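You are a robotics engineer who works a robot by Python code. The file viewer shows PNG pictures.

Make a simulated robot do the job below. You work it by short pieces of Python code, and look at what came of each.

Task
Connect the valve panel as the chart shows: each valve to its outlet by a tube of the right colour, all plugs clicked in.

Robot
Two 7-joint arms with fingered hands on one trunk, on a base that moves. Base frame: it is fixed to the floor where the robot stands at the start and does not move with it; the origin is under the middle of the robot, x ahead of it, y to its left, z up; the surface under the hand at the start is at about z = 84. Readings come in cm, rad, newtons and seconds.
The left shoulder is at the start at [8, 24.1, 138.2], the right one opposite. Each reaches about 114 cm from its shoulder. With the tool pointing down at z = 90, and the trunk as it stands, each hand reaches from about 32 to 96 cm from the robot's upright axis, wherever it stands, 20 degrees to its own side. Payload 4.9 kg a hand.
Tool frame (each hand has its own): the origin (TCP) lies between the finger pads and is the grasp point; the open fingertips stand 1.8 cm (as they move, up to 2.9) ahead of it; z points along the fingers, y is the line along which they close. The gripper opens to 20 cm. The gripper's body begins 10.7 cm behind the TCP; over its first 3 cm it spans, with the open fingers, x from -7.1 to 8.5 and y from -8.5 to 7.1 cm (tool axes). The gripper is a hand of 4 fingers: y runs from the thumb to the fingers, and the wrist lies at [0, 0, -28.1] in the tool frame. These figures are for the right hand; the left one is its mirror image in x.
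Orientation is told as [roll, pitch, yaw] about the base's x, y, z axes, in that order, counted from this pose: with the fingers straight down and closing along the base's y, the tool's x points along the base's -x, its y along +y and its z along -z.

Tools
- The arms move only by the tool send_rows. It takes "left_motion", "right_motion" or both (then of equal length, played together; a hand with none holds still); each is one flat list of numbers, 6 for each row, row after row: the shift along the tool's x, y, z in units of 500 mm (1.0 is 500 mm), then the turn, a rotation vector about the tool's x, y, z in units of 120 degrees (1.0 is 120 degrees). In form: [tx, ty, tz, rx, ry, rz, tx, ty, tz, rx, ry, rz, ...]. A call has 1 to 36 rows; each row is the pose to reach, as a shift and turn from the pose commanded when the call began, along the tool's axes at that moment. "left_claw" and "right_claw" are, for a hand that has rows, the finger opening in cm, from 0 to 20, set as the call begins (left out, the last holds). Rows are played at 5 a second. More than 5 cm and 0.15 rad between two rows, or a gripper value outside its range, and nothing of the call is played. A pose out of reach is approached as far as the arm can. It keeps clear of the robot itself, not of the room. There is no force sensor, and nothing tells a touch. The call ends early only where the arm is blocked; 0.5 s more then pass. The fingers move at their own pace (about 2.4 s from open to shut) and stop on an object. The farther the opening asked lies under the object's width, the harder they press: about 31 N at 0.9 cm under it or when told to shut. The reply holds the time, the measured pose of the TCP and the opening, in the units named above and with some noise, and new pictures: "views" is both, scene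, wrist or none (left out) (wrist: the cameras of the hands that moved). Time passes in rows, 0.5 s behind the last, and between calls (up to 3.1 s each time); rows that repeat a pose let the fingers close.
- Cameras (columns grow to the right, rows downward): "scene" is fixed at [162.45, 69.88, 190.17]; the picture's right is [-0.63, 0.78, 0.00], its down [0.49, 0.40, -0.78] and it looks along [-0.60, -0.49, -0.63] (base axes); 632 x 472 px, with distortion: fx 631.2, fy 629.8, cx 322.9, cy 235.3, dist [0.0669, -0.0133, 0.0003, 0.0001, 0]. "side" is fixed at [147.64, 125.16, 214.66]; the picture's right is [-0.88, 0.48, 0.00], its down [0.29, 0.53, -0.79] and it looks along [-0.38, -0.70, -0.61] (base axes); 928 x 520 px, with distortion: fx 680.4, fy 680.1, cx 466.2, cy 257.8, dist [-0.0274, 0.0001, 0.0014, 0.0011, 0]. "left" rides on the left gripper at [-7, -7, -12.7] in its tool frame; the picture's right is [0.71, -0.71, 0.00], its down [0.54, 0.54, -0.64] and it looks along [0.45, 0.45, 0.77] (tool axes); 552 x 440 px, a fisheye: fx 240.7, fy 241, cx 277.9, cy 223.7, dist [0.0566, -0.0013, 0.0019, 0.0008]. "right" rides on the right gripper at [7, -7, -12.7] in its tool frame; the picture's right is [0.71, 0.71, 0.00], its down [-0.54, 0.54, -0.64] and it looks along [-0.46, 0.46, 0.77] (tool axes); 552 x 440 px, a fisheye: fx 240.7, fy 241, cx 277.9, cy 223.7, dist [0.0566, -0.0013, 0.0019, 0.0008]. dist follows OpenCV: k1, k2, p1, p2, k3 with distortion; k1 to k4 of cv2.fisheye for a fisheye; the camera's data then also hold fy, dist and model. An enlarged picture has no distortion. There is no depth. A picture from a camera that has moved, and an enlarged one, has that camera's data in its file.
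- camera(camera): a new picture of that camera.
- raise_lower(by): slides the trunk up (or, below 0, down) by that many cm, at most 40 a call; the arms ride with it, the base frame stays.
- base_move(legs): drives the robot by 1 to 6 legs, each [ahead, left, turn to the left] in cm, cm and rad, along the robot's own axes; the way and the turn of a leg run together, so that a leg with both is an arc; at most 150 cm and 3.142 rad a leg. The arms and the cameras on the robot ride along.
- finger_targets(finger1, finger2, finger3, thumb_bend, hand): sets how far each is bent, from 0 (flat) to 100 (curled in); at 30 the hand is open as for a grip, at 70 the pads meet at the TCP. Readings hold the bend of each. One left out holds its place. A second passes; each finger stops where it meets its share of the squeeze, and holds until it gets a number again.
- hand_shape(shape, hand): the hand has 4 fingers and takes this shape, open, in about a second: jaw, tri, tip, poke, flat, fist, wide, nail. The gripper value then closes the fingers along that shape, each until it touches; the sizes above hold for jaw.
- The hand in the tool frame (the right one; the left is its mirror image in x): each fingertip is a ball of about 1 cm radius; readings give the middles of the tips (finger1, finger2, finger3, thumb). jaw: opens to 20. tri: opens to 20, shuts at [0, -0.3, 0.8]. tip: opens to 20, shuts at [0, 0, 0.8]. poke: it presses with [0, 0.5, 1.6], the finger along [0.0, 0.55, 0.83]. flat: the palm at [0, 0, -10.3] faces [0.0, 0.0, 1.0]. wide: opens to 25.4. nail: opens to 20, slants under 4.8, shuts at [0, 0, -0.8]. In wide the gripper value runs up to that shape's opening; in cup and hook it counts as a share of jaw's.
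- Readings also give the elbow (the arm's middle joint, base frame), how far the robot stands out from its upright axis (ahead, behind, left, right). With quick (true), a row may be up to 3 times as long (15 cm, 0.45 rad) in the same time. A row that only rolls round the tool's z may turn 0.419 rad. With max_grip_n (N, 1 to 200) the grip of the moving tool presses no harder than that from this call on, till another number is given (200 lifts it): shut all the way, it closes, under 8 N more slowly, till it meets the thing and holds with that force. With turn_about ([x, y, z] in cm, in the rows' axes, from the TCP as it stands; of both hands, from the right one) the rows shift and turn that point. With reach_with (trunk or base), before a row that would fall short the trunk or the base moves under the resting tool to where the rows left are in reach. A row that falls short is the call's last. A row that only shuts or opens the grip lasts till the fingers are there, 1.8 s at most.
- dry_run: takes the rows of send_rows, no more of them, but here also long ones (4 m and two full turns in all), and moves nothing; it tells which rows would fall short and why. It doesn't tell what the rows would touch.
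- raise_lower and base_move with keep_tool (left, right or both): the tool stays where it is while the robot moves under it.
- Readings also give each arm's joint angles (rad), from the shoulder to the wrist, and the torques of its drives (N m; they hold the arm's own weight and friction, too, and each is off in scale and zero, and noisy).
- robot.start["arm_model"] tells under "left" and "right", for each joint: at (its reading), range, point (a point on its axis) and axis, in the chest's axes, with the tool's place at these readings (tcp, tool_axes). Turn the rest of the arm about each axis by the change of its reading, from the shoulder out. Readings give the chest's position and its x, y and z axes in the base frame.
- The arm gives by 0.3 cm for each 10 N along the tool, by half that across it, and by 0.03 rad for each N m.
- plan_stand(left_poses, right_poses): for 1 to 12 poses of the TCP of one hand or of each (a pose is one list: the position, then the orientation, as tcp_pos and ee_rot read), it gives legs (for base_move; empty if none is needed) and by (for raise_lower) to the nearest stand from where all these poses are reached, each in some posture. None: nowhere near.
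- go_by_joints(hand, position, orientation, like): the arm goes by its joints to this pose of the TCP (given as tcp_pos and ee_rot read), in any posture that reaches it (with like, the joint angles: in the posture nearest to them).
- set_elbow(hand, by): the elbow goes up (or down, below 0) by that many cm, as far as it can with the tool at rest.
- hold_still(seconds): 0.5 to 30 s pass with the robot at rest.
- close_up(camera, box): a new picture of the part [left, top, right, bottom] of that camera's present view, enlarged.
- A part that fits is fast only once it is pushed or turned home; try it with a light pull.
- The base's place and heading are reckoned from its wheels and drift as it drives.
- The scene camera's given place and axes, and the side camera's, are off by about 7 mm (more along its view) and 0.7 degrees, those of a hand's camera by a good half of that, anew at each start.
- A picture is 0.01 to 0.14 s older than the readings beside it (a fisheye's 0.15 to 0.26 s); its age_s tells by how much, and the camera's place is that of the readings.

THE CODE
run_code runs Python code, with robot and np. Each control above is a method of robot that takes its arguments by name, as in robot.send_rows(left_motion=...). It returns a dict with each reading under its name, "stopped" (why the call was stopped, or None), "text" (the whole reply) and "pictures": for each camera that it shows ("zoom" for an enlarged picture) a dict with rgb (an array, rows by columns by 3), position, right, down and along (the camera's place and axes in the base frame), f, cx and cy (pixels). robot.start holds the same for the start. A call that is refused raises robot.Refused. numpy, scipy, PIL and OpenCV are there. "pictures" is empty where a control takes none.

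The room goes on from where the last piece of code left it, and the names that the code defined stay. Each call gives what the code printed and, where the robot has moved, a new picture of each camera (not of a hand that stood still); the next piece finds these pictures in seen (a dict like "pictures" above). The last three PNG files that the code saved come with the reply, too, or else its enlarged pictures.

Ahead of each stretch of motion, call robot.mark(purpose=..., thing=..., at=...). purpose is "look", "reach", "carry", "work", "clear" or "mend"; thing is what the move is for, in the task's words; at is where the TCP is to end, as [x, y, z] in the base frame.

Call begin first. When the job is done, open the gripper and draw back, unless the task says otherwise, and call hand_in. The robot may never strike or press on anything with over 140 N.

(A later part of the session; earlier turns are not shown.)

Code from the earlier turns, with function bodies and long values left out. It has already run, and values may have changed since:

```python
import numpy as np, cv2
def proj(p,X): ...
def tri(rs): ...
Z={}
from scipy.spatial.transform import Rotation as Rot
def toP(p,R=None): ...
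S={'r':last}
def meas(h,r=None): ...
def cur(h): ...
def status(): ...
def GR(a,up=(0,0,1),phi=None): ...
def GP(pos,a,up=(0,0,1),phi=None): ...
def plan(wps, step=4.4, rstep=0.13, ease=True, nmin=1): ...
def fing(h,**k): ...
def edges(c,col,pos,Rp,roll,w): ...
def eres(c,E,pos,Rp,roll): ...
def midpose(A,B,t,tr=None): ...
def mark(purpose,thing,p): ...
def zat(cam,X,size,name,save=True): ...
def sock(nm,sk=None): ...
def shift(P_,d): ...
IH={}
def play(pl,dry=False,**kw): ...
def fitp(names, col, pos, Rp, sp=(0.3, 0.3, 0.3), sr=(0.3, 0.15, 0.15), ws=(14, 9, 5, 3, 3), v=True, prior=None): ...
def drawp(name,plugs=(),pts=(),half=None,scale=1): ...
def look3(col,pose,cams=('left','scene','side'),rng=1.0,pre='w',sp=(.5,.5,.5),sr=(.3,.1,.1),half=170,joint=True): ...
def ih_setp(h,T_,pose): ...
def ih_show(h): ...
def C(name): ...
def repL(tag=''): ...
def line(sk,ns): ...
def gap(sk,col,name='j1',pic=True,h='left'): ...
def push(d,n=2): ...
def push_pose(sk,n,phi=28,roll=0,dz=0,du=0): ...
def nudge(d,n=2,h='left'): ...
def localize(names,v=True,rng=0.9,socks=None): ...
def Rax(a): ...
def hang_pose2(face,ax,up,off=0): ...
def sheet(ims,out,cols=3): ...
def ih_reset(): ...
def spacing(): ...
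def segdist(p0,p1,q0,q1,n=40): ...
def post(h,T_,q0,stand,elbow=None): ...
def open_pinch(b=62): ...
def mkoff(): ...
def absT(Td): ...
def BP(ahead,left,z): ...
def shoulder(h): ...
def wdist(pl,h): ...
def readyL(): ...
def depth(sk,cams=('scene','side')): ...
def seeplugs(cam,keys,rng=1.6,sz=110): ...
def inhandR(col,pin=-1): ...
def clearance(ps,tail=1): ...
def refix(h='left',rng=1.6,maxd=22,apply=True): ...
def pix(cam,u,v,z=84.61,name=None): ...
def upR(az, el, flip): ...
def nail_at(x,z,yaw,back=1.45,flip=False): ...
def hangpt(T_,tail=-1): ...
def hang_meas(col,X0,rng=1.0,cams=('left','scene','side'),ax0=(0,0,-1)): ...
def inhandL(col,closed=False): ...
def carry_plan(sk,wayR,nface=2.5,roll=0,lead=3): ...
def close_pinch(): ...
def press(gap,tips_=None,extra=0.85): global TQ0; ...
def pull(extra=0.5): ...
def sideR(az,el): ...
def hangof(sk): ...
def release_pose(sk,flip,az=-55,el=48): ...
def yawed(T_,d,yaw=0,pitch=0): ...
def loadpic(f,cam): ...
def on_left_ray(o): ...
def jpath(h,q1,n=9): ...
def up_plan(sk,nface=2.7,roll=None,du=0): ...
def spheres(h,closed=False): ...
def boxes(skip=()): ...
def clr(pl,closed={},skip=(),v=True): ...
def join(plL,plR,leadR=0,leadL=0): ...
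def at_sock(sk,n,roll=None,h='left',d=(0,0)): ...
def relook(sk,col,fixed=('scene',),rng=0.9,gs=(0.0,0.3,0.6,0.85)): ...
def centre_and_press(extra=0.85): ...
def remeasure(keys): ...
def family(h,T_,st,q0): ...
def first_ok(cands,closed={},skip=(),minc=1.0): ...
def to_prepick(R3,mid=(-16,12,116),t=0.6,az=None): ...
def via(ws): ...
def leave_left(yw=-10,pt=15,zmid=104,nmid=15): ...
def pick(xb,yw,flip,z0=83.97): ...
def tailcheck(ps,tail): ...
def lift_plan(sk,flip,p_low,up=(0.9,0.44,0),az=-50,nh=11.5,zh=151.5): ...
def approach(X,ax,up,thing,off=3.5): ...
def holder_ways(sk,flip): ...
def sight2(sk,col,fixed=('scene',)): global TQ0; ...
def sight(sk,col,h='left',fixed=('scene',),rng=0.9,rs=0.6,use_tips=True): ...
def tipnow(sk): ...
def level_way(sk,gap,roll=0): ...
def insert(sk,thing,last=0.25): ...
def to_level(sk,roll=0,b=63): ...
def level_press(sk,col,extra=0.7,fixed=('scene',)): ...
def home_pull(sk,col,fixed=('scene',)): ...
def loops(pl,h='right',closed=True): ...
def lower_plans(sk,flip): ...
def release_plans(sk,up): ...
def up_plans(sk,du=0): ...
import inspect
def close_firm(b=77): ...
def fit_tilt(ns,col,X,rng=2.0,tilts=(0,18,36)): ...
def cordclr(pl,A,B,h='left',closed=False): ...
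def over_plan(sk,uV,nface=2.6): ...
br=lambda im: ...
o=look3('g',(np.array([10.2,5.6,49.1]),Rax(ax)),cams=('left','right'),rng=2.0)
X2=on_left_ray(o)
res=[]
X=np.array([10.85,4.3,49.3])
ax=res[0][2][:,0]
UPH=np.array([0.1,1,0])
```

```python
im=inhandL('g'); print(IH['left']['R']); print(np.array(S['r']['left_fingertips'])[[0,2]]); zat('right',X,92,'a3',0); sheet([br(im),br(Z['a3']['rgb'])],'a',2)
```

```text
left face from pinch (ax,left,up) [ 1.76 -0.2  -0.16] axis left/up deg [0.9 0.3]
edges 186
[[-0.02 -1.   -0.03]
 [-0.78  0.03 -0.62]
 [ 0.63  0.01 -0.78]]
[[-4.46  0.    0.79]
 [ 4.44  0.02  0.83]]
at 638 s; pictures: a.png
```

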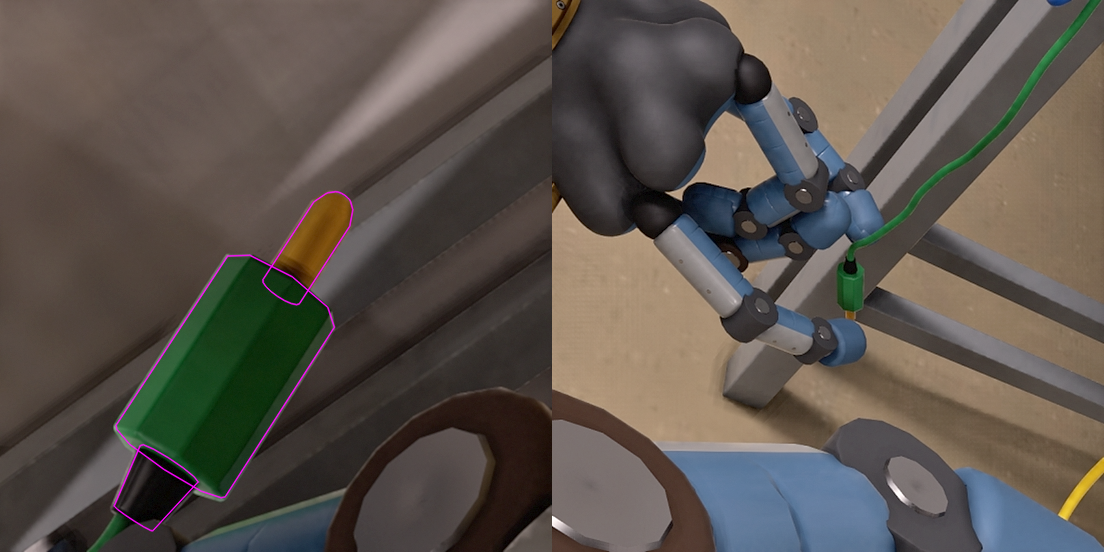

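```python
upv=UPH-ax*(UPH@ax); upv/=np.linalg.norm(upv); nudge(-0.17*upv,1); close_pinch(); print(np.array(S['r']['left_fingertips'])[[0,2]])
```

```text
bend [65.0, 100.0, 65.0, 92.0] spacing 4.02
[[-2.03  0.03  0.97]
 [ 1.99  0.04  1.  ]]
at 640 s; pictures: scene, left, side
```

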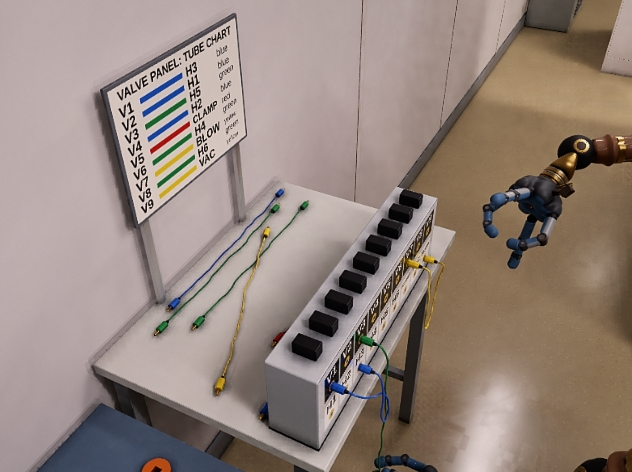

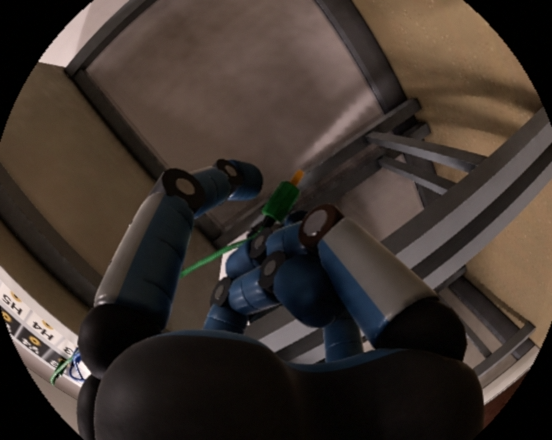

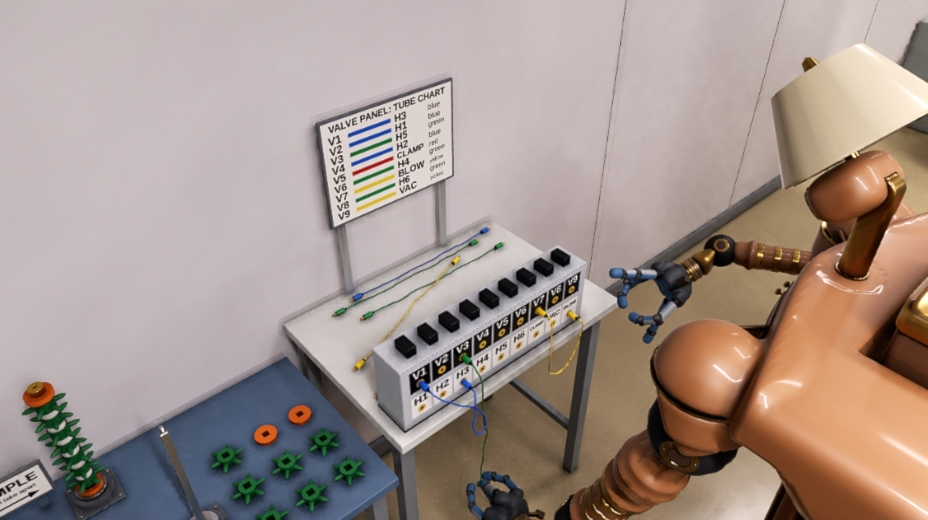

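```python
im=inhandL('g',closed=True); sheet([br(im)],'a',1); print(S['r']['left_bend'],spacing())
ih_reset(); ROLL=-3; pl=over_plan('H5',sock('V3')[0]); print(wdist(pl,'left')); pl=first_ok([pl],{'left':True})
```

```text
left face from pinch (ax,left,up) [ 1.87 -0.22 -0.1 ] axis left/up deg [1.1 0.5]
edges 186
[65.0, 100.0, 65.0, 92.0] 4.020124376185393
[85. 82. 80. 78. 76. 73. 71. 69. 66. 63. 60. 57. 55. 52. 49. 47. 44. 42. 40. 38. 37. 36. 36. 37. 39. 43. 46. 49. 53. 54.]
rows 30 every row is in reach
left panel 3.4 (row 29, at [ 0.  -4.5 -5. ]); table 4.4 (row 29, at [1.5 0.  0.9]); blocks 7.2 (row 29, at [ -7.   -7.  -12.7])
candidate 0
at 640 s; pictures: scene, side, a.png
```

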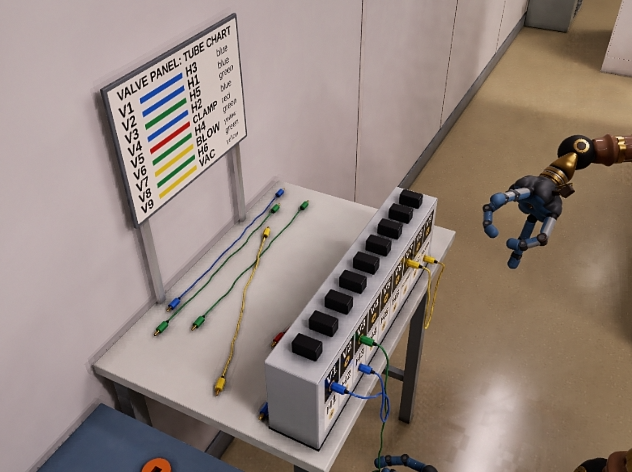

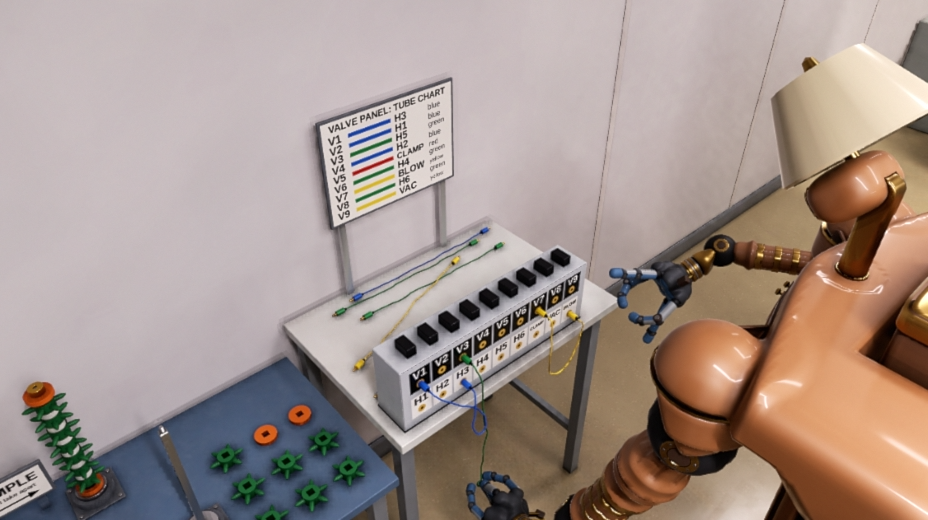

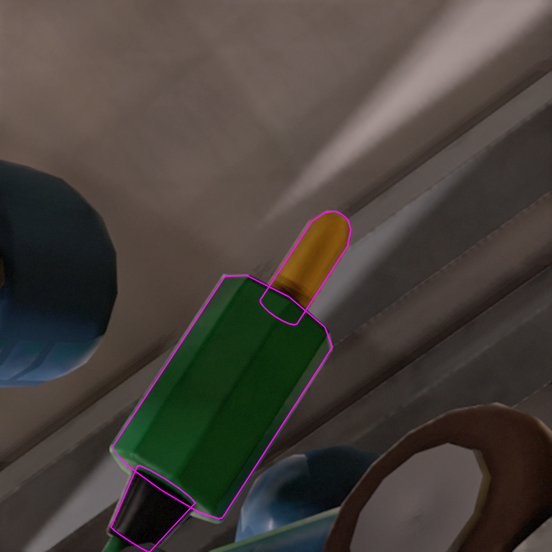

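```python
def close_pinch(b=70):
    fing('left',finger1=b,finger3=b)
    if spacing()>3.08: print('first %.2f'%spacing()); fing('left',finger1=b,finger3=b)
    print('bend',S['r']['left_bend'],'spacing %.2f'%spacing(),np.array(S['r']['left_fingertips'])[[0,2]].ravel()); return 2.6<spacing()<3.3
close_pinch(71)
```

```text
bend [70.0, 100.0, 71.0, 94.0] spacing 1.62 [-0.88  0.05  0.68  0.74  0.    0.7 ]
at 642 s; pictures: scene, left, side
```

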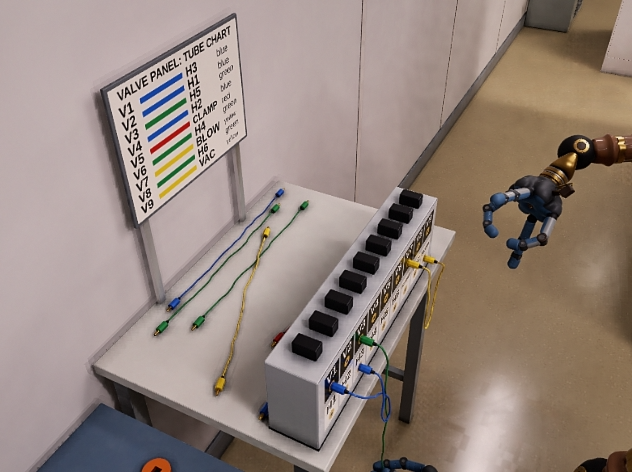

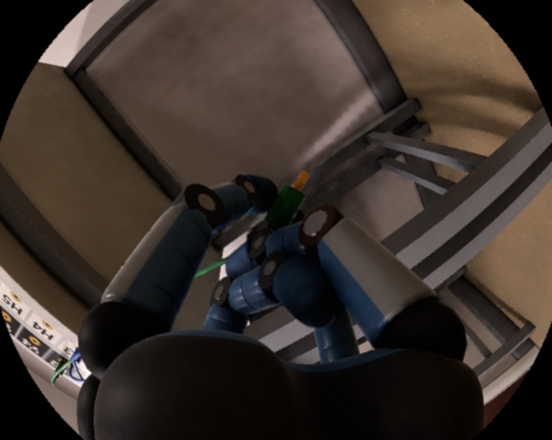

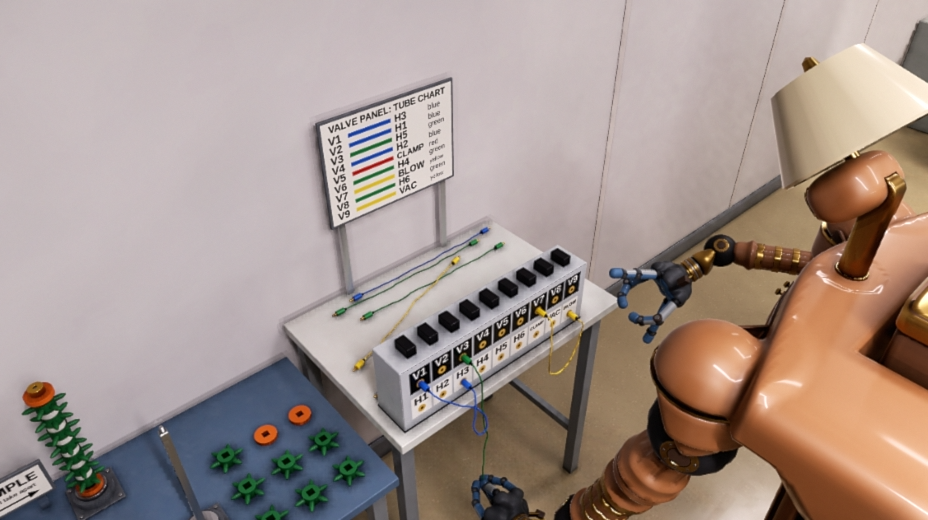

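```python
im=inhandL('g',closed=True); sheet([br(im)],'a',1)
```

```text
left face from pinch (ax,left,up) [ 1.54 -0.31  0.52] axis left/up deg [ 1.5 -3.8]
edges 151
at 642 s; pictures: a.png
```

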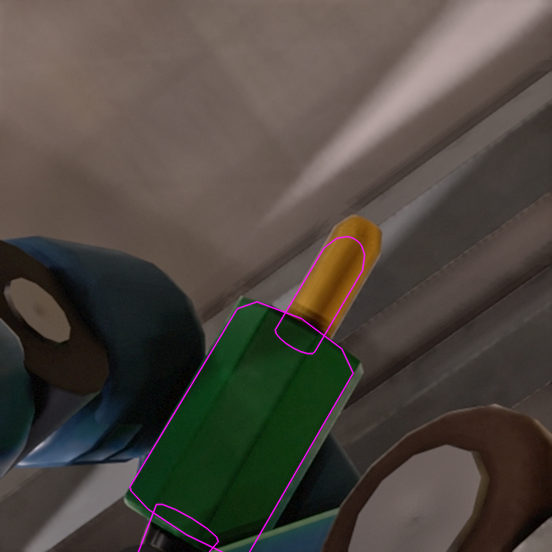

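```python
open_pinch(62); print(np.array(S['r']['left_fingertips'])[[0,2]])
```

```text
bend [62.0, 100.0, 62.0, 94.0] spacing 5.77
[[-2.87 -0.07  0.76]
 [ 2.9  -0.07  0.86]]
at 643 s; pictures: scene, left, side
```

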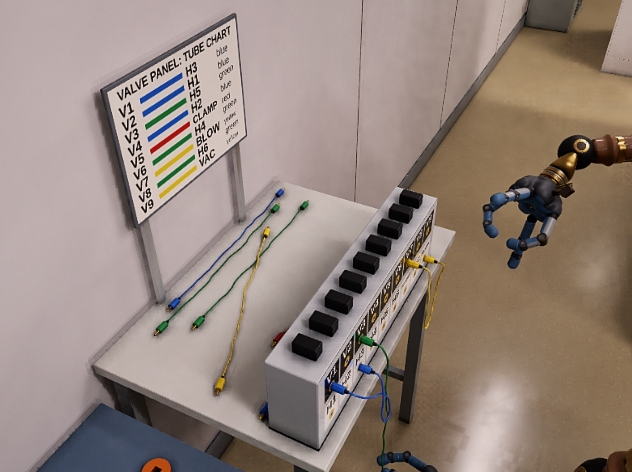

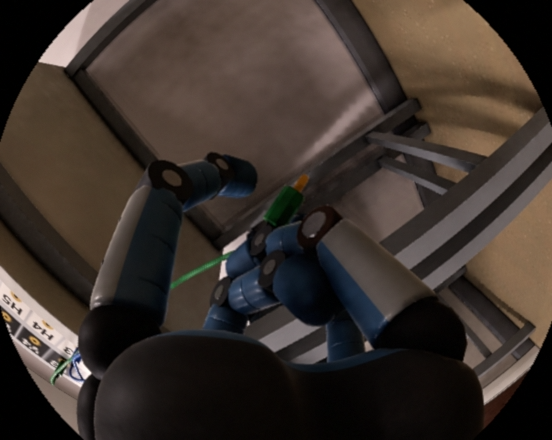

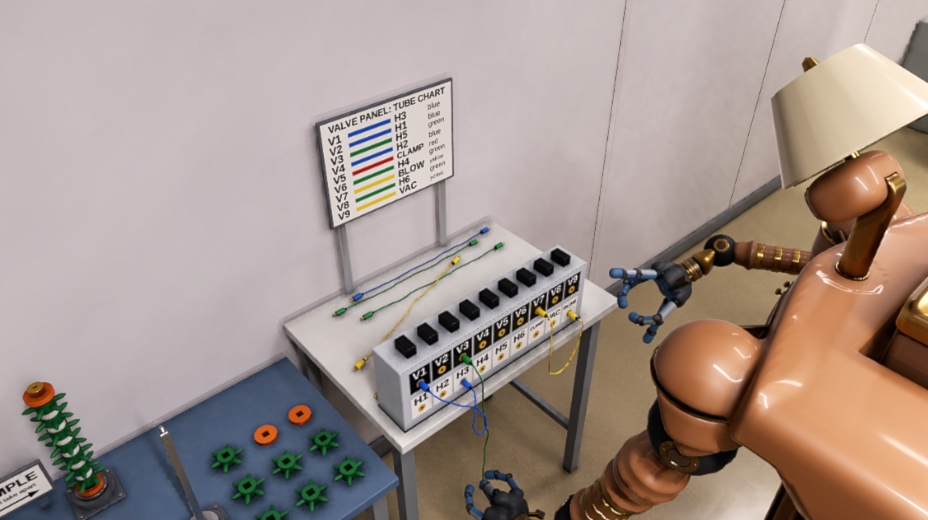

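```python
def tipsP(h='left'):
    p,R=toP(*meas(h)); return np.array(S['r'][h+'_fingertips'])@R.T+p
def tri_in_hand(col,X0,ax0,cams=('left','right'),rng=0.8):
    o=look3(col,(np.array(X0,float),Rax(ax0)),cams=cams,rng=rng); X_=on_left_ray(o); a=o['wleft'][1][:,0]
    T_=toP(*meas('left')); R_=o['wleft'][1]
    for nm,x in (('left only',o['wleft'][0]),('tri',X_)): ih_setp('left',T_,(x,R_)); print(nm,end=' '); ih_show('left')
    return X_,a,o
X2,ax,o=tri_in_hand('g',X,ax)
tp=tipsP(); im=br(Z['wright']['rgb']).copy(); im=cv2.resize(im[138:414,100:376],None,fx=4,fy=4,interpolation=cv2.INTER_CUBIC)
cR=C('wright')
for t in tp[[0,2,3]]:
    u=proj(cR,t)[0]; r=cR['f']*1.0/np.linalg.norm(t-cR['position']); cv2.circle(im,(int((u[0]-100+0.5)*4),int((u[1]-138+0.5)*4)),int(r*4),(255,0,255),1)
sheet([im],'b',1)
```

```text
['wleft'] [11.21  5.17 49.25] axis [-0.23 -0.36 -0.91] d [-0.17  0.23  0.66] [ 1.8 -2.4  0.3] ['191/222']
['wright'] [10.44  5.35 48.65] axis [-0.21 -0.39 -0.9 ] d [0.18 0.16 0.13] [ 3.3 -0.5 -0.6] ['20/40']
tri [10.66  5.56 49.05] [0.43 0.43]
left only left face from pinch (ax,left,up) [ 1.44 -0.18  0.92] axis left/up deg [0.7 2.3]
tri left face from pinch (ax,left,up) [1.29 0.06 1.4 ] axis left/up deg [0.7 2.3]
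at 643 s; pictures: a.png, b.png
```

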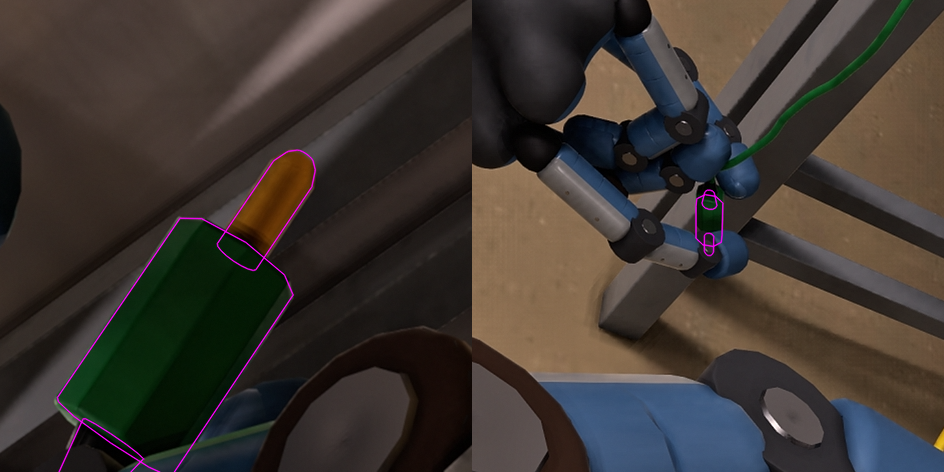

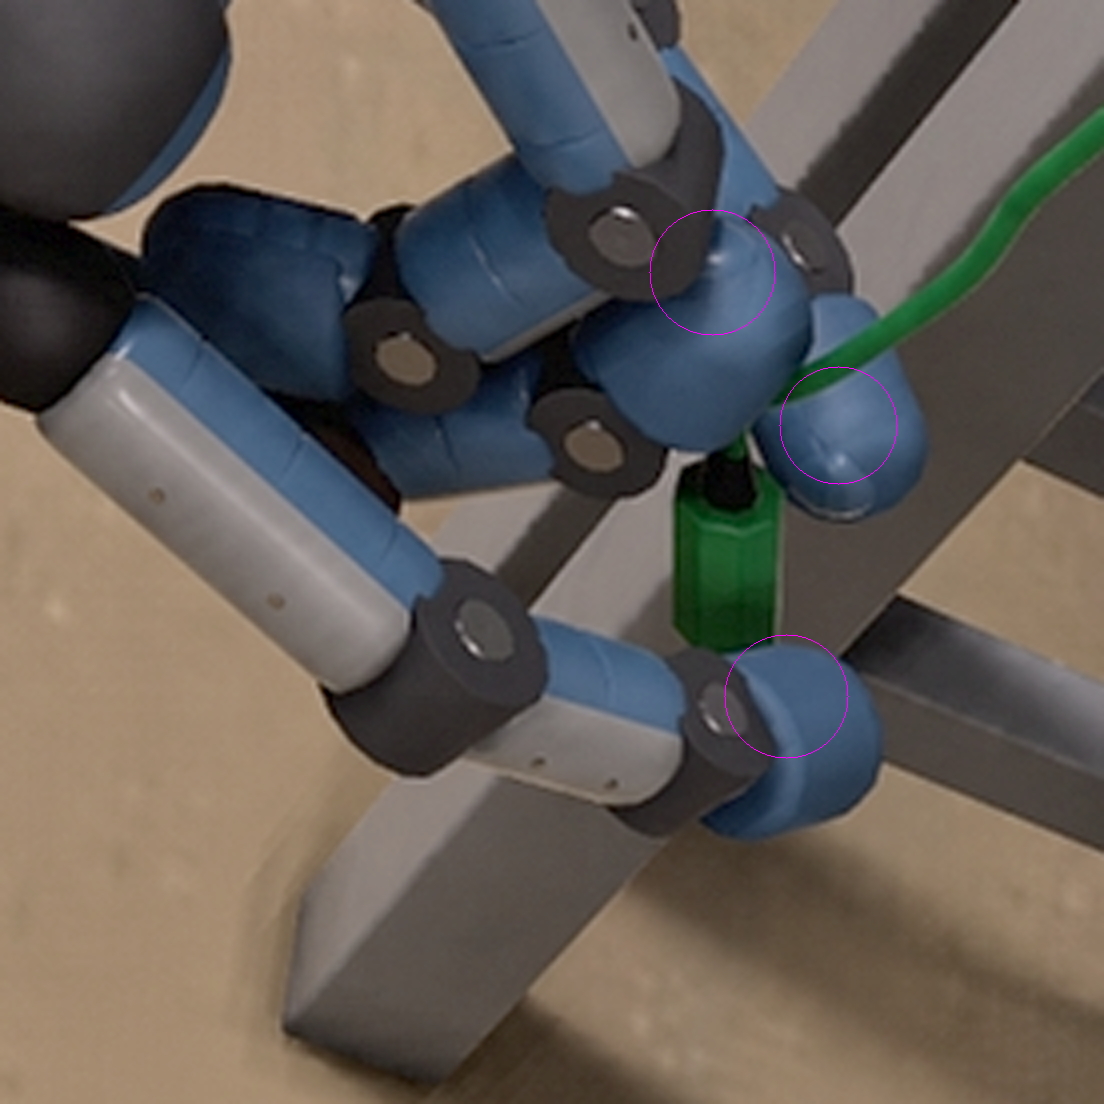

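```python
upv=UPH-ax*(UPH@ax); upv/=np.linalg.norm(upv); nudge(1.5*upv-0.38*ax,2); status()
```

```text
t 643.7 base [-0.16 70.33] -90.0 chest z 138.37
left tcp [11.56  7.19 50.98] err [-0.17 -0.14 -0.06] [ 0.06 -0.27  0.08] elbow [25.33 49.49 95.37] q [ 0.42  0.29 -1.63  0.46  1.29  0.89 -0.12] bend [62.0, 100.0, 62.0, 93.0]
right tcp [-27.24  16.88  99.83] err [-0.24 -0.12 -0.17] [ 0.03 -0.    0.04] elbow [-64.98  64.64 119.2 ] q [ 1.72  1.16 -1.93  2.08  2.   -0.8   0.38] bend [0.0, 70.0, 0.0, 59.0]
at 644 s; pictures: scene, left, side
```

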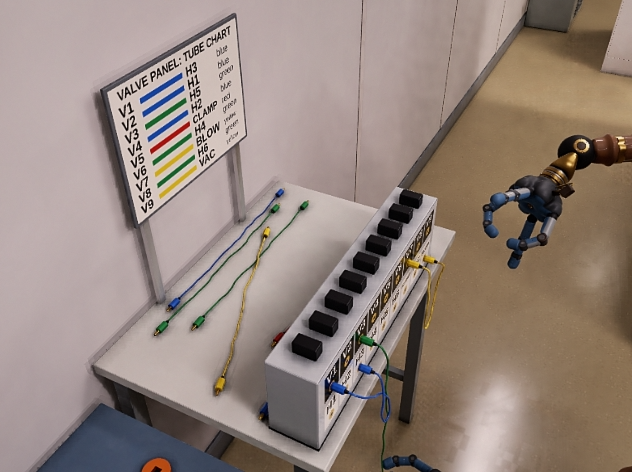

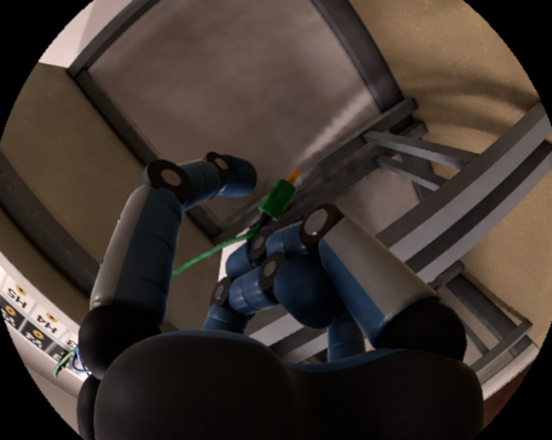

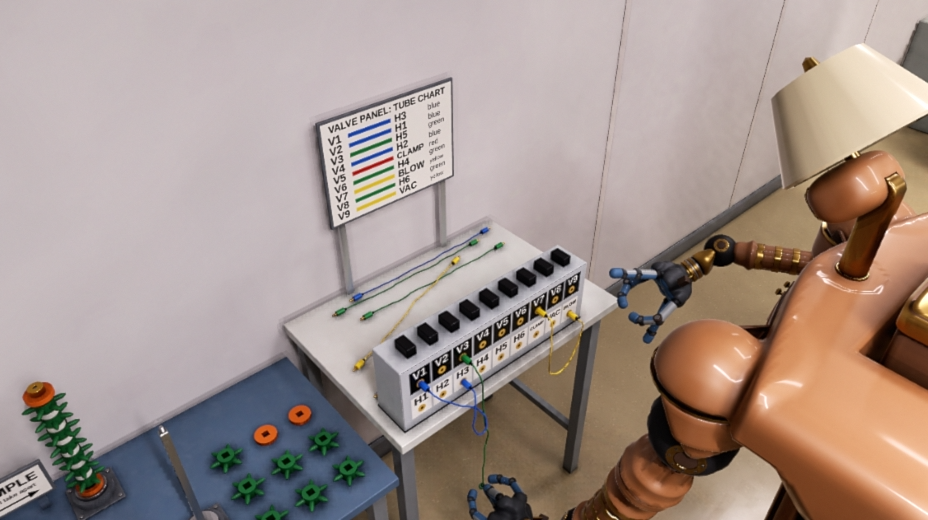

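```python
X2,ax,o=tri_in_hand('g',np.array([11.0,5.4,49.2]),ax,rng=0.5)
```

```text
['wleft'] [11.25  5.06 49.32] axis [-0.23 -0.36 -0.9 ] d [ 0.05 -0.1  -0.4 ] [ 4.4  0.4 -0.1] ['178/201']
['wright'] [10.9   5.46 49.09] axis [-0.22 -0.36 -0.9 ] d [ 0.07  0.04 -0.01] [ 1.   0.6 -0.5] ['22/42']
tri [10.96  5.53 49.24] [0.14 0.14]
left only left face from pinch (ax,left,up) [ 1.82 -0.23 -0.58] axis left/up deg [0.7 1.9]
tri left face from pinch (ax,left,up) [ 1.67 -0.01 -0.11] axis left/up deg [0.7 1.9]
at 644 s; pictures: a.png
```

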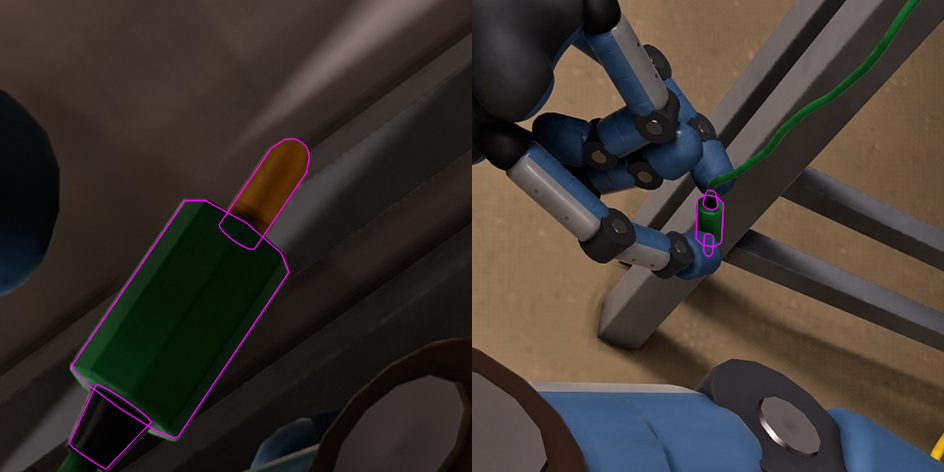

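```python
close_pinch(70)
```

```text
bend [66.0, 100.0, 66.0, 93.0] spacing 3.06 [-1.44  0.03  1.18  1.62 -0.05  1.17]
at 645 s; pictures: scene, side
```

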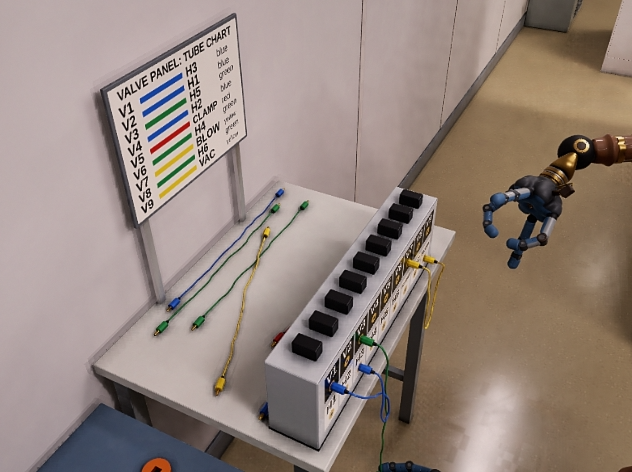

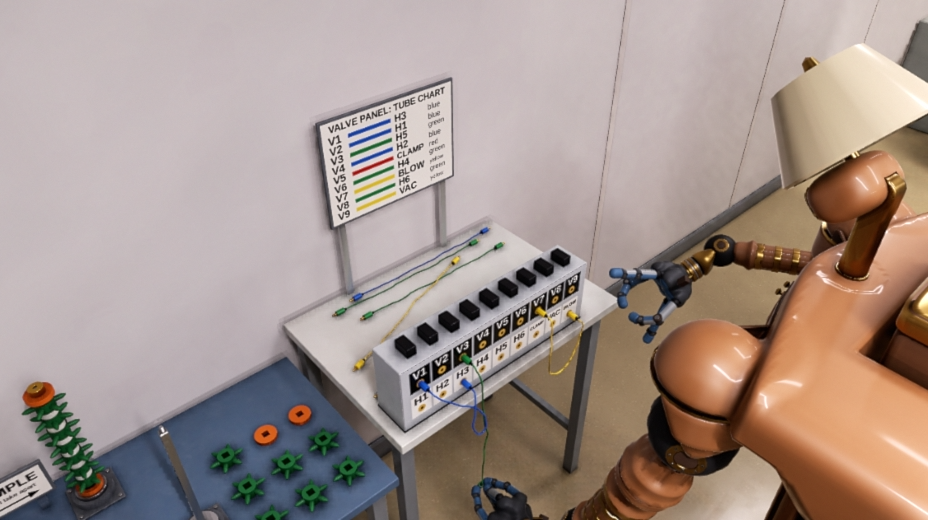

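```python
im=inhandL('g',closed=True); sheet([br(im)],'a',1); print(spacing())
```

```text
left face from pinch (ax,left,up) [ 2.02 -0.16 -0.89] axis left/up deg [1.8 2.3]
edges 133
3.061061907247222
at 645 s; pictures: a.png
```

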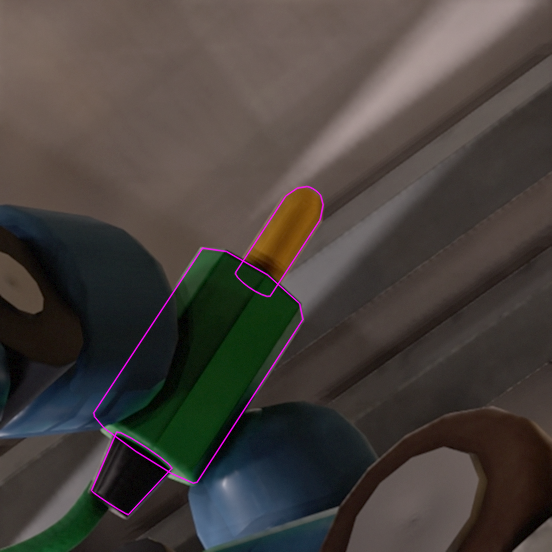

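```python
ih_reset(); IH['left']['p']=IH['left']['p']+[0,0.1,0.2]; ROLL=-3; pl=over_plan('H5',sock('V3')[0],nface=2.5); print(wdist(pl,'left').min()); pl=first_ok([pl],{'left':True})
if pl: mark('carry','green tube',pl['left'][-1][0]); play(pl); status(); print(np.array(S['r']['left_fingertips'])[[0,2]].ravel(),spacing())
```

```text
36.0
rows 30 every row is in reach
left panel 3.4 (row 29, at [ 0.  -4.5 -5. ]); table 4.6 (row 29, at [1.5 0.  0.9]); blocks 7.2 (row 29, at [ -7.   -7.  -12.7])
candidate 0
t 651.9 base [-0.16 70.33] -90.0 chest z 138.38
left tcp [-0.16  4.87 90.1 ] err [-0.1  -0.25 -0.06] [ 0.15 -0.32  0.04] elbow [ 34.16  19.34 133.55] q [ 0.3   1.51 -2.17  1.99  0.57 -1.34 -1.12] bend [70.0, 100.0, 71.0, 94.0]
right tcp [-27.22  16.91  99.85] err [-0.22 -0.09 -0.15] [ 0.03 -0.    0.04] elbow [-65.16  64.91 119.06] q [ 1.72  1.16 -1.93  2.08  2.   -0.79  0.38] bend [0.0, 70.0, 0.0, 59.0]
[-1.01 -0.09  0.87  0.58  0.16  0.72] 1.6165085833363209
at 652 s; pictures: scene, left, side
```

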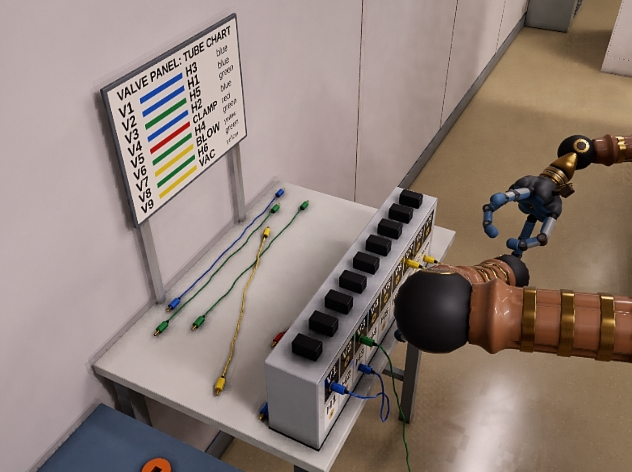

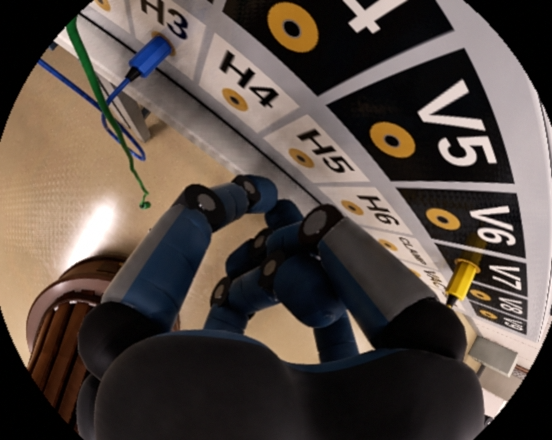

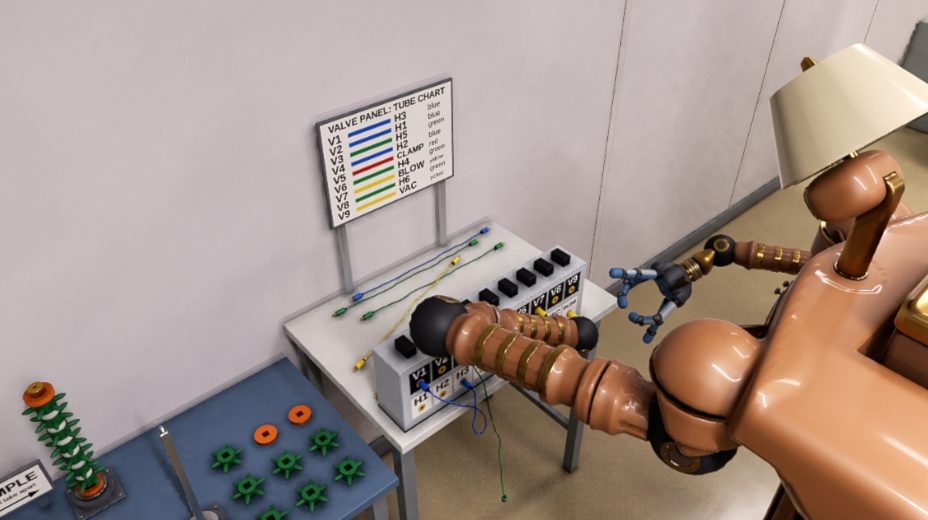

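```python
sight2('H5','g',('scene','right'))
```

```text
left [('H5', 60), ('V4', 60), ('V5', 60), ('V6', 58), ('H4', 45)] shift [-0.1  -0.08  0.12] rot [ 0.05 -0.03 -0.01] res 0.3
scene [('V4', 59), ('H4', 25), ('H5', 47)] shift [-0.   -0.02  0.01] rot [ 0. -0.  0.] res 0.2
right [('V5', 60), ('V6', 60), ('H5', 60), ('H6', 48), ('V4', 31), ('V5', 55), ('V6', 55), ('V8', 60), ('H7', 54), ('H8', 55)] shift [0.08 0.02 0.16] rot [-0.    0.05 -0.1 ] res 0.4
left face from pinch (ax,left,up) [ 2.49  0.34 -0.55] axis left/up deg [-0.1 -0.1]
edges [np.int64(9), np.int64(6), np.int64(9)]
tip - socket (u,n,z) [ 0.11  0.21 -0.12] face [ 0.1   1.66 -0.11] axis err deg (u,z) [ 0.1 -0.3]
tips [-1.01 -0.09  0.87  0.58  0.16  0.72] left by tips 0.22
off [-0.15 -0.16  0.08]
at 657 s; pictures: a.png
```

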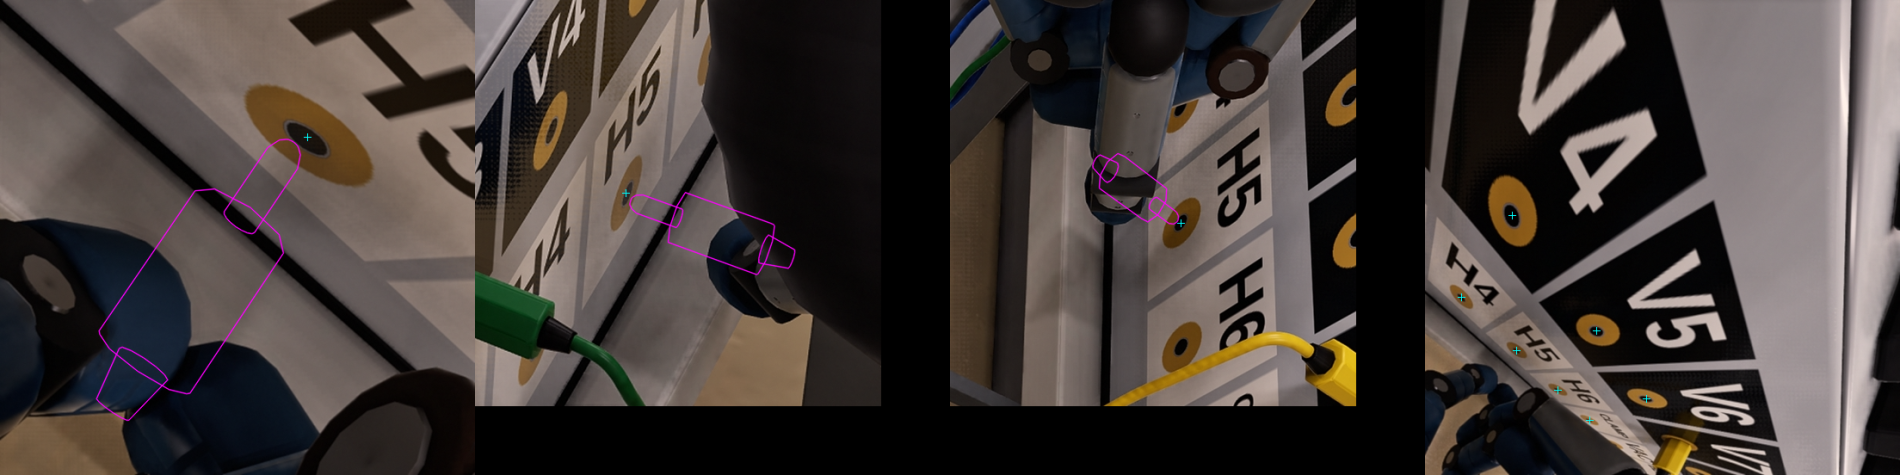

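```python
depth('V3',('scene',))
HG=np.array([11,6.5,49.]); zat('right',HG,92,'wright',0); zat('side',HG,90,'wside',0); zat('left',HG,92,'wleft',0)
f=fit_tilt(['wright'],'g',HG,rng=3.0); f2=fit_tilt(['wside'],'g',f[0],rng=3.0)
Xt,e=tri([(C(n)['position'],(lambda d:d/np.linalg.norm(d))(p-C(n)['position'])) for n,p in (('wright',f[0]),('wside',f2[0]))]); print(Xt,e)
sheet([cv2.resize(drawp(n,[g],half=100),None,fx=3,fy=3,interpolation=cv2.INTER_CUBIC) for n,g in (('wright',f),('wside',f2),('wleft',(Xt,f[1])))],'a',3)
```

```text
V3 ['scene gap 0.04 ax [-0.6  1.3] n75']
41 [10.77  6.63 48.82] [-0.25 -0.38 -0.89]
41 [10.78  6.62 48.8 ] [-0.29 -0.39 -0.87]
26 [10.58  6.56 48.7 ] [-0.01 -0.37 -0.93]
26 [10.59  6.5  48.71] [-0.01 -0.4  -0.92]
41 [10.1   6.48 49.21] [-0.41 -0.41 -0.82]
32 [10.92  6.43 48.85] [-0.02 -0.4  -0.92]
29 [ 9.44  5.09 50.19] [ 0.21  0.23 -0.95]
28 [10.88  7.22 48.48] [-0.01 -0.02 -1.  ]
[10.29  6.78 49.6 ] [0.09663632276337576, 0.09663632276337407]
at 657 s; pictures: a.png
```

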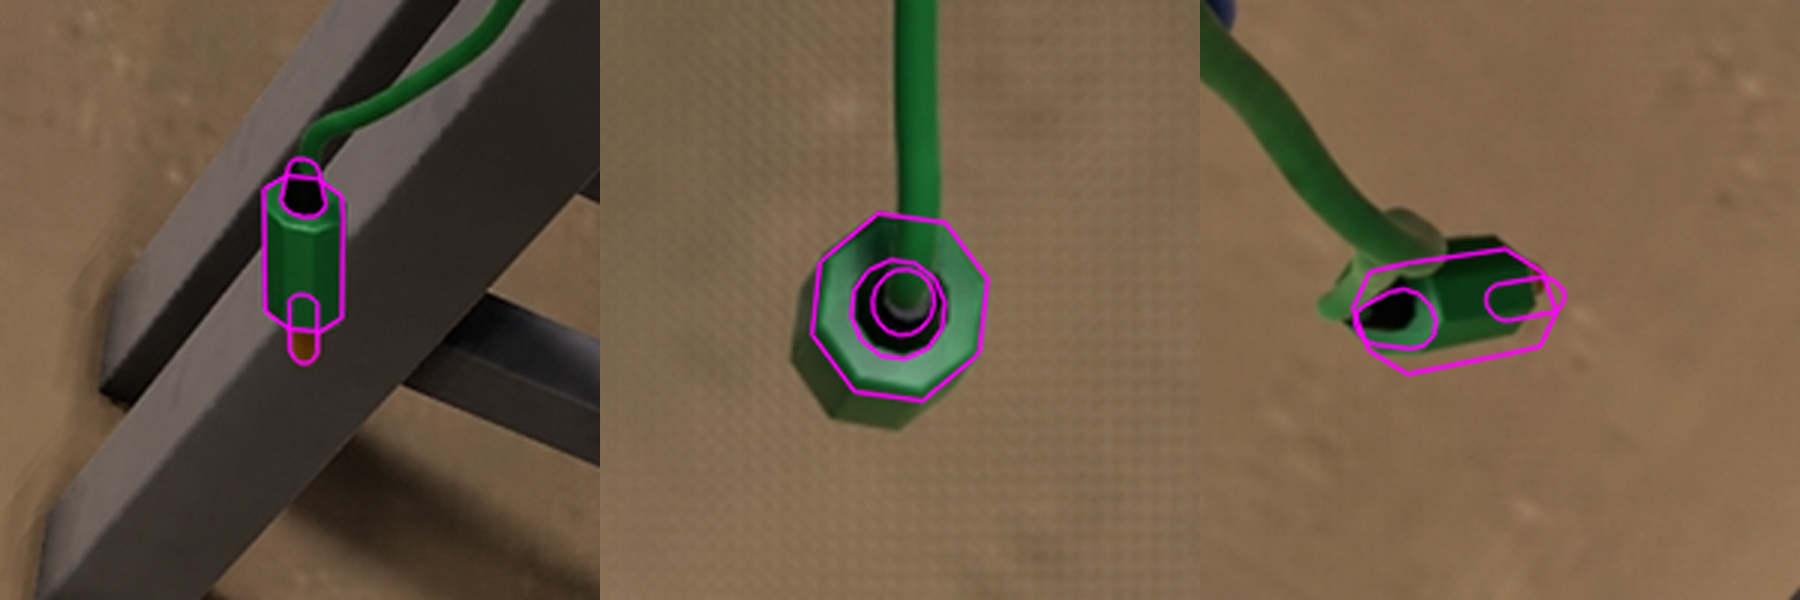

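```python
X=np.array([10.5,6.7,49.2]); ax=np.array([-0.25,-0.37,-0.89]); UPH=np.array([0.1,1,0])
Th=hang_pose2(X,ax,UPH,3.0); T0=cur('left'); Mid=(0,GR([-0.25,-0.75,-0.6],(1,0.2,0)))
pl=plan({'left':[(T0[0]+[0,8,-1.5],midpose(T0,Mid,0.08)[1]),(np.array([6,18,71.]),Mid[1]),(Th[0]+[0,3,4],midpose(Mid,Th,0.92)[1]),Th]},rstep=0.145)
cordclr(pl,[12.8,8,95],[11.5,8,52]); loops(pl,'left',False); print(wdist(pl,'left'))
pl=first_ok([pl])
if pl: mark('mend','green tube',Th[0]); open_pinch(62); play(pl); status()
```

```text
to cord [4.6 6.6 8.1 6.9 6.1 6.3 6.8 6.6 6.3 6.4 6.3 6.2 6.4 6.6 5.9 5.7 5.4 4.9 4.8 5.  4.6 4.5 4.5 4.5 4.5 4.3 3.6 3.9]
left to tubes [(2.7, 'V7', 0), (3.0, 'V1', 0)]
[52. 49. 48. 47. 47. 48. 49. 51. 53. 55. 58. 61. 64. 68. 70. 72. 73. 74. 75. 75. 76. 77. 77. 78. 79. 81. 84. 85.]
rows 28 every row is in reach
left table 5.3 (row 0, at [4.  0.  0.9]); panel 5.4 (row 0, at [ 0.  -4.5 -5. ]); H3 6.3 (row 0, at [-6.   0.  -1.2])
candidate 0
bend [62.0, 100.0, 62.0, 92.0] spacing 5.84
t 665.5 base [-0.16 70.33] -90.0 chest z 138.3
left tcp [11.18 11.   49.79] err [ 0.1   0.03 -0.06] [ 0.16 -0.   -0.17] elbow [24.57 54.14 94.27] q [ 0.62  0.15 -1.4   0.53  0.79  0.79 -0.04] bend [62.0, 100.0, 62.0, 93.0]
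right tcp [-27.24  16.87  99.83] err [-0.24 -0.13 -0.17] [ 0.03 -0.    0.04] elbow [-64.78  64.7  118.93] q [ 1.72  1.16 -1.93  2.08  2.   -0.8   0.38] bend [0.0, 70.0, 0.0, 59.0]
at 666 s; pictures: scene, left, side
```

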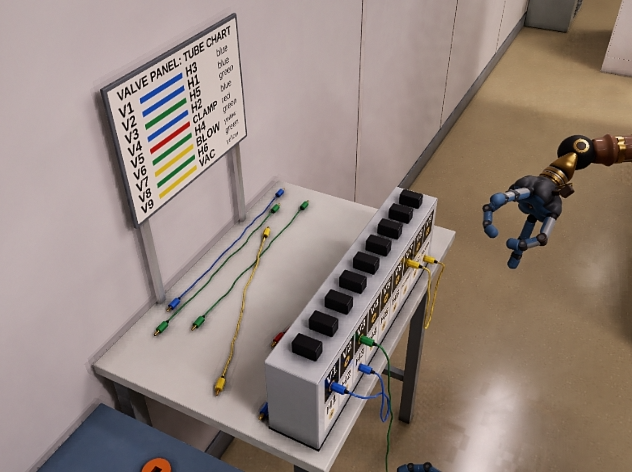

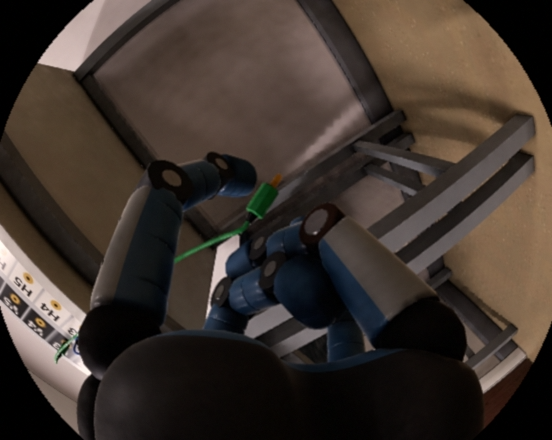

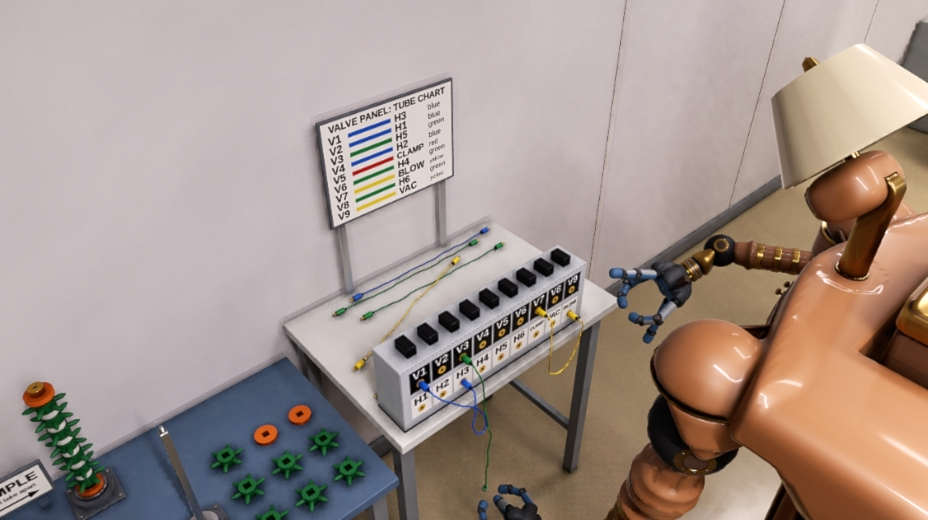

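```python
X2,ax,o=tri_in_hand('g',X,ax,rng=1.2); print(X2, o['wleft'][1].T)
```

```text
['wleft'] [10.81  6.37 49.42] axis [-0.25 -0.39 -0.88] d [ 0.05 -0.13 -0.39] [ 2.2  1.4 -0.1] ['159/176']
['wright'] [10.53  6.52 49.29] axis [-0.25 -0.39 -0.89] d [-0.05 -0.02 -0.02] [-0.4  1.1  0.3] ['42/44']
tri [10.64  6.56 49.34] [0.13 0.13]
left only left face from pinch (ax,left,up) [ 1.57 -0.18 -3.45] axis left/up deg [-0.3 -1.6]
tri left face from pinch (ax,left,up) [ 1.52 -0.1  -3.24] axis left/up deg [-0.3 -1.6]
[10.74  6.59 49.4 ] [[-0.25 -0.39 -0.88]
 [-0.97  0.03  0.25]
 [-0.07  0.92 -0.39]]
at 666 s; pictures: a.png
```

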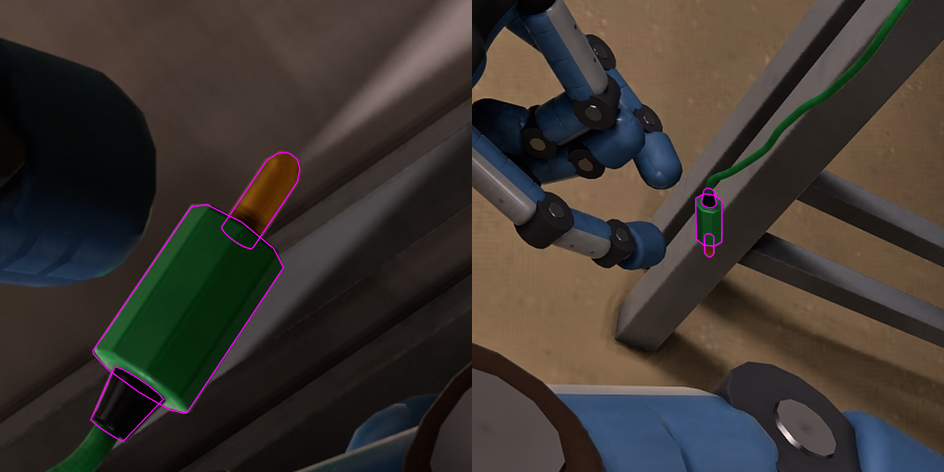

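```python
def approach2(P_,up,thing,want=(1.7,-0.12,-0.32),n=3):
    # P_: plug pose as the left camera alone sees it; want: (ax,left,up) that it should read between the open tips
    a=P_[1][:,0]; up=np.array(up,float); up=up-a*(up@a); up/=np.linalg.norm(up); lf=np.cross(up,a)
    Td=GP(P_[0]-a*want[0]-lf*want[1]-up*want[2],a,up); pm,Rm=toP(*meas('left')); pc,Rc=cur('left')
    Tc=(pc+Td[0]-pm,Td[1]@Rm.T@Rc); d=np.linalg.norm(Tc[0]-pc)
    p2=plan({'left':[shift(Tc,up*min(1.5,0.4*d)),Tc]},step=2.2,nmin=n) if d>1.2 else plan({'left':[Tc]},nmin=1)
    if first_ok([p2]): mark('reach',thing,Tc[0]); play(p2); status()
approach2(o['wleft'],UPH,'green tube')
```

```text
rows 3 every row is in reach
left legL 13.2 (row 2, at [ 6.   0.  -1.2]); table 22.7 (row 2, at [ 0.   5.5 -5. ]); blue 23.8 (row 2, at [ 7.3  0.  -4.5])
candidate 0
t 666.7 base [-0.16 70.33] -90.0 chest z 138.3
left tcp [10.92  7.93 51.08] err [-0.23 -0.25 -0.01] [ 0.13  0.25 -0.34] elbow [24.13 51.36 94.82] q [ 0.39  0.21 -1.29  0.47  0.93  0.83 -0.04] bend [62.0, 100.0, 62.0, 93.0]
right tcp [-27.23  16.9   99.84] err [-0.23 -0.1  -0.16] [ 0.03 -0.    0.04] elbow [-64.78  64.7  118.93] q [ 1.72  1.16 -1.93  2.08  2.   -0.8   0.38] bend [0.0, 70.0, 0.0, 59.0]
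at 667 s; pictures: scene, left, side
```

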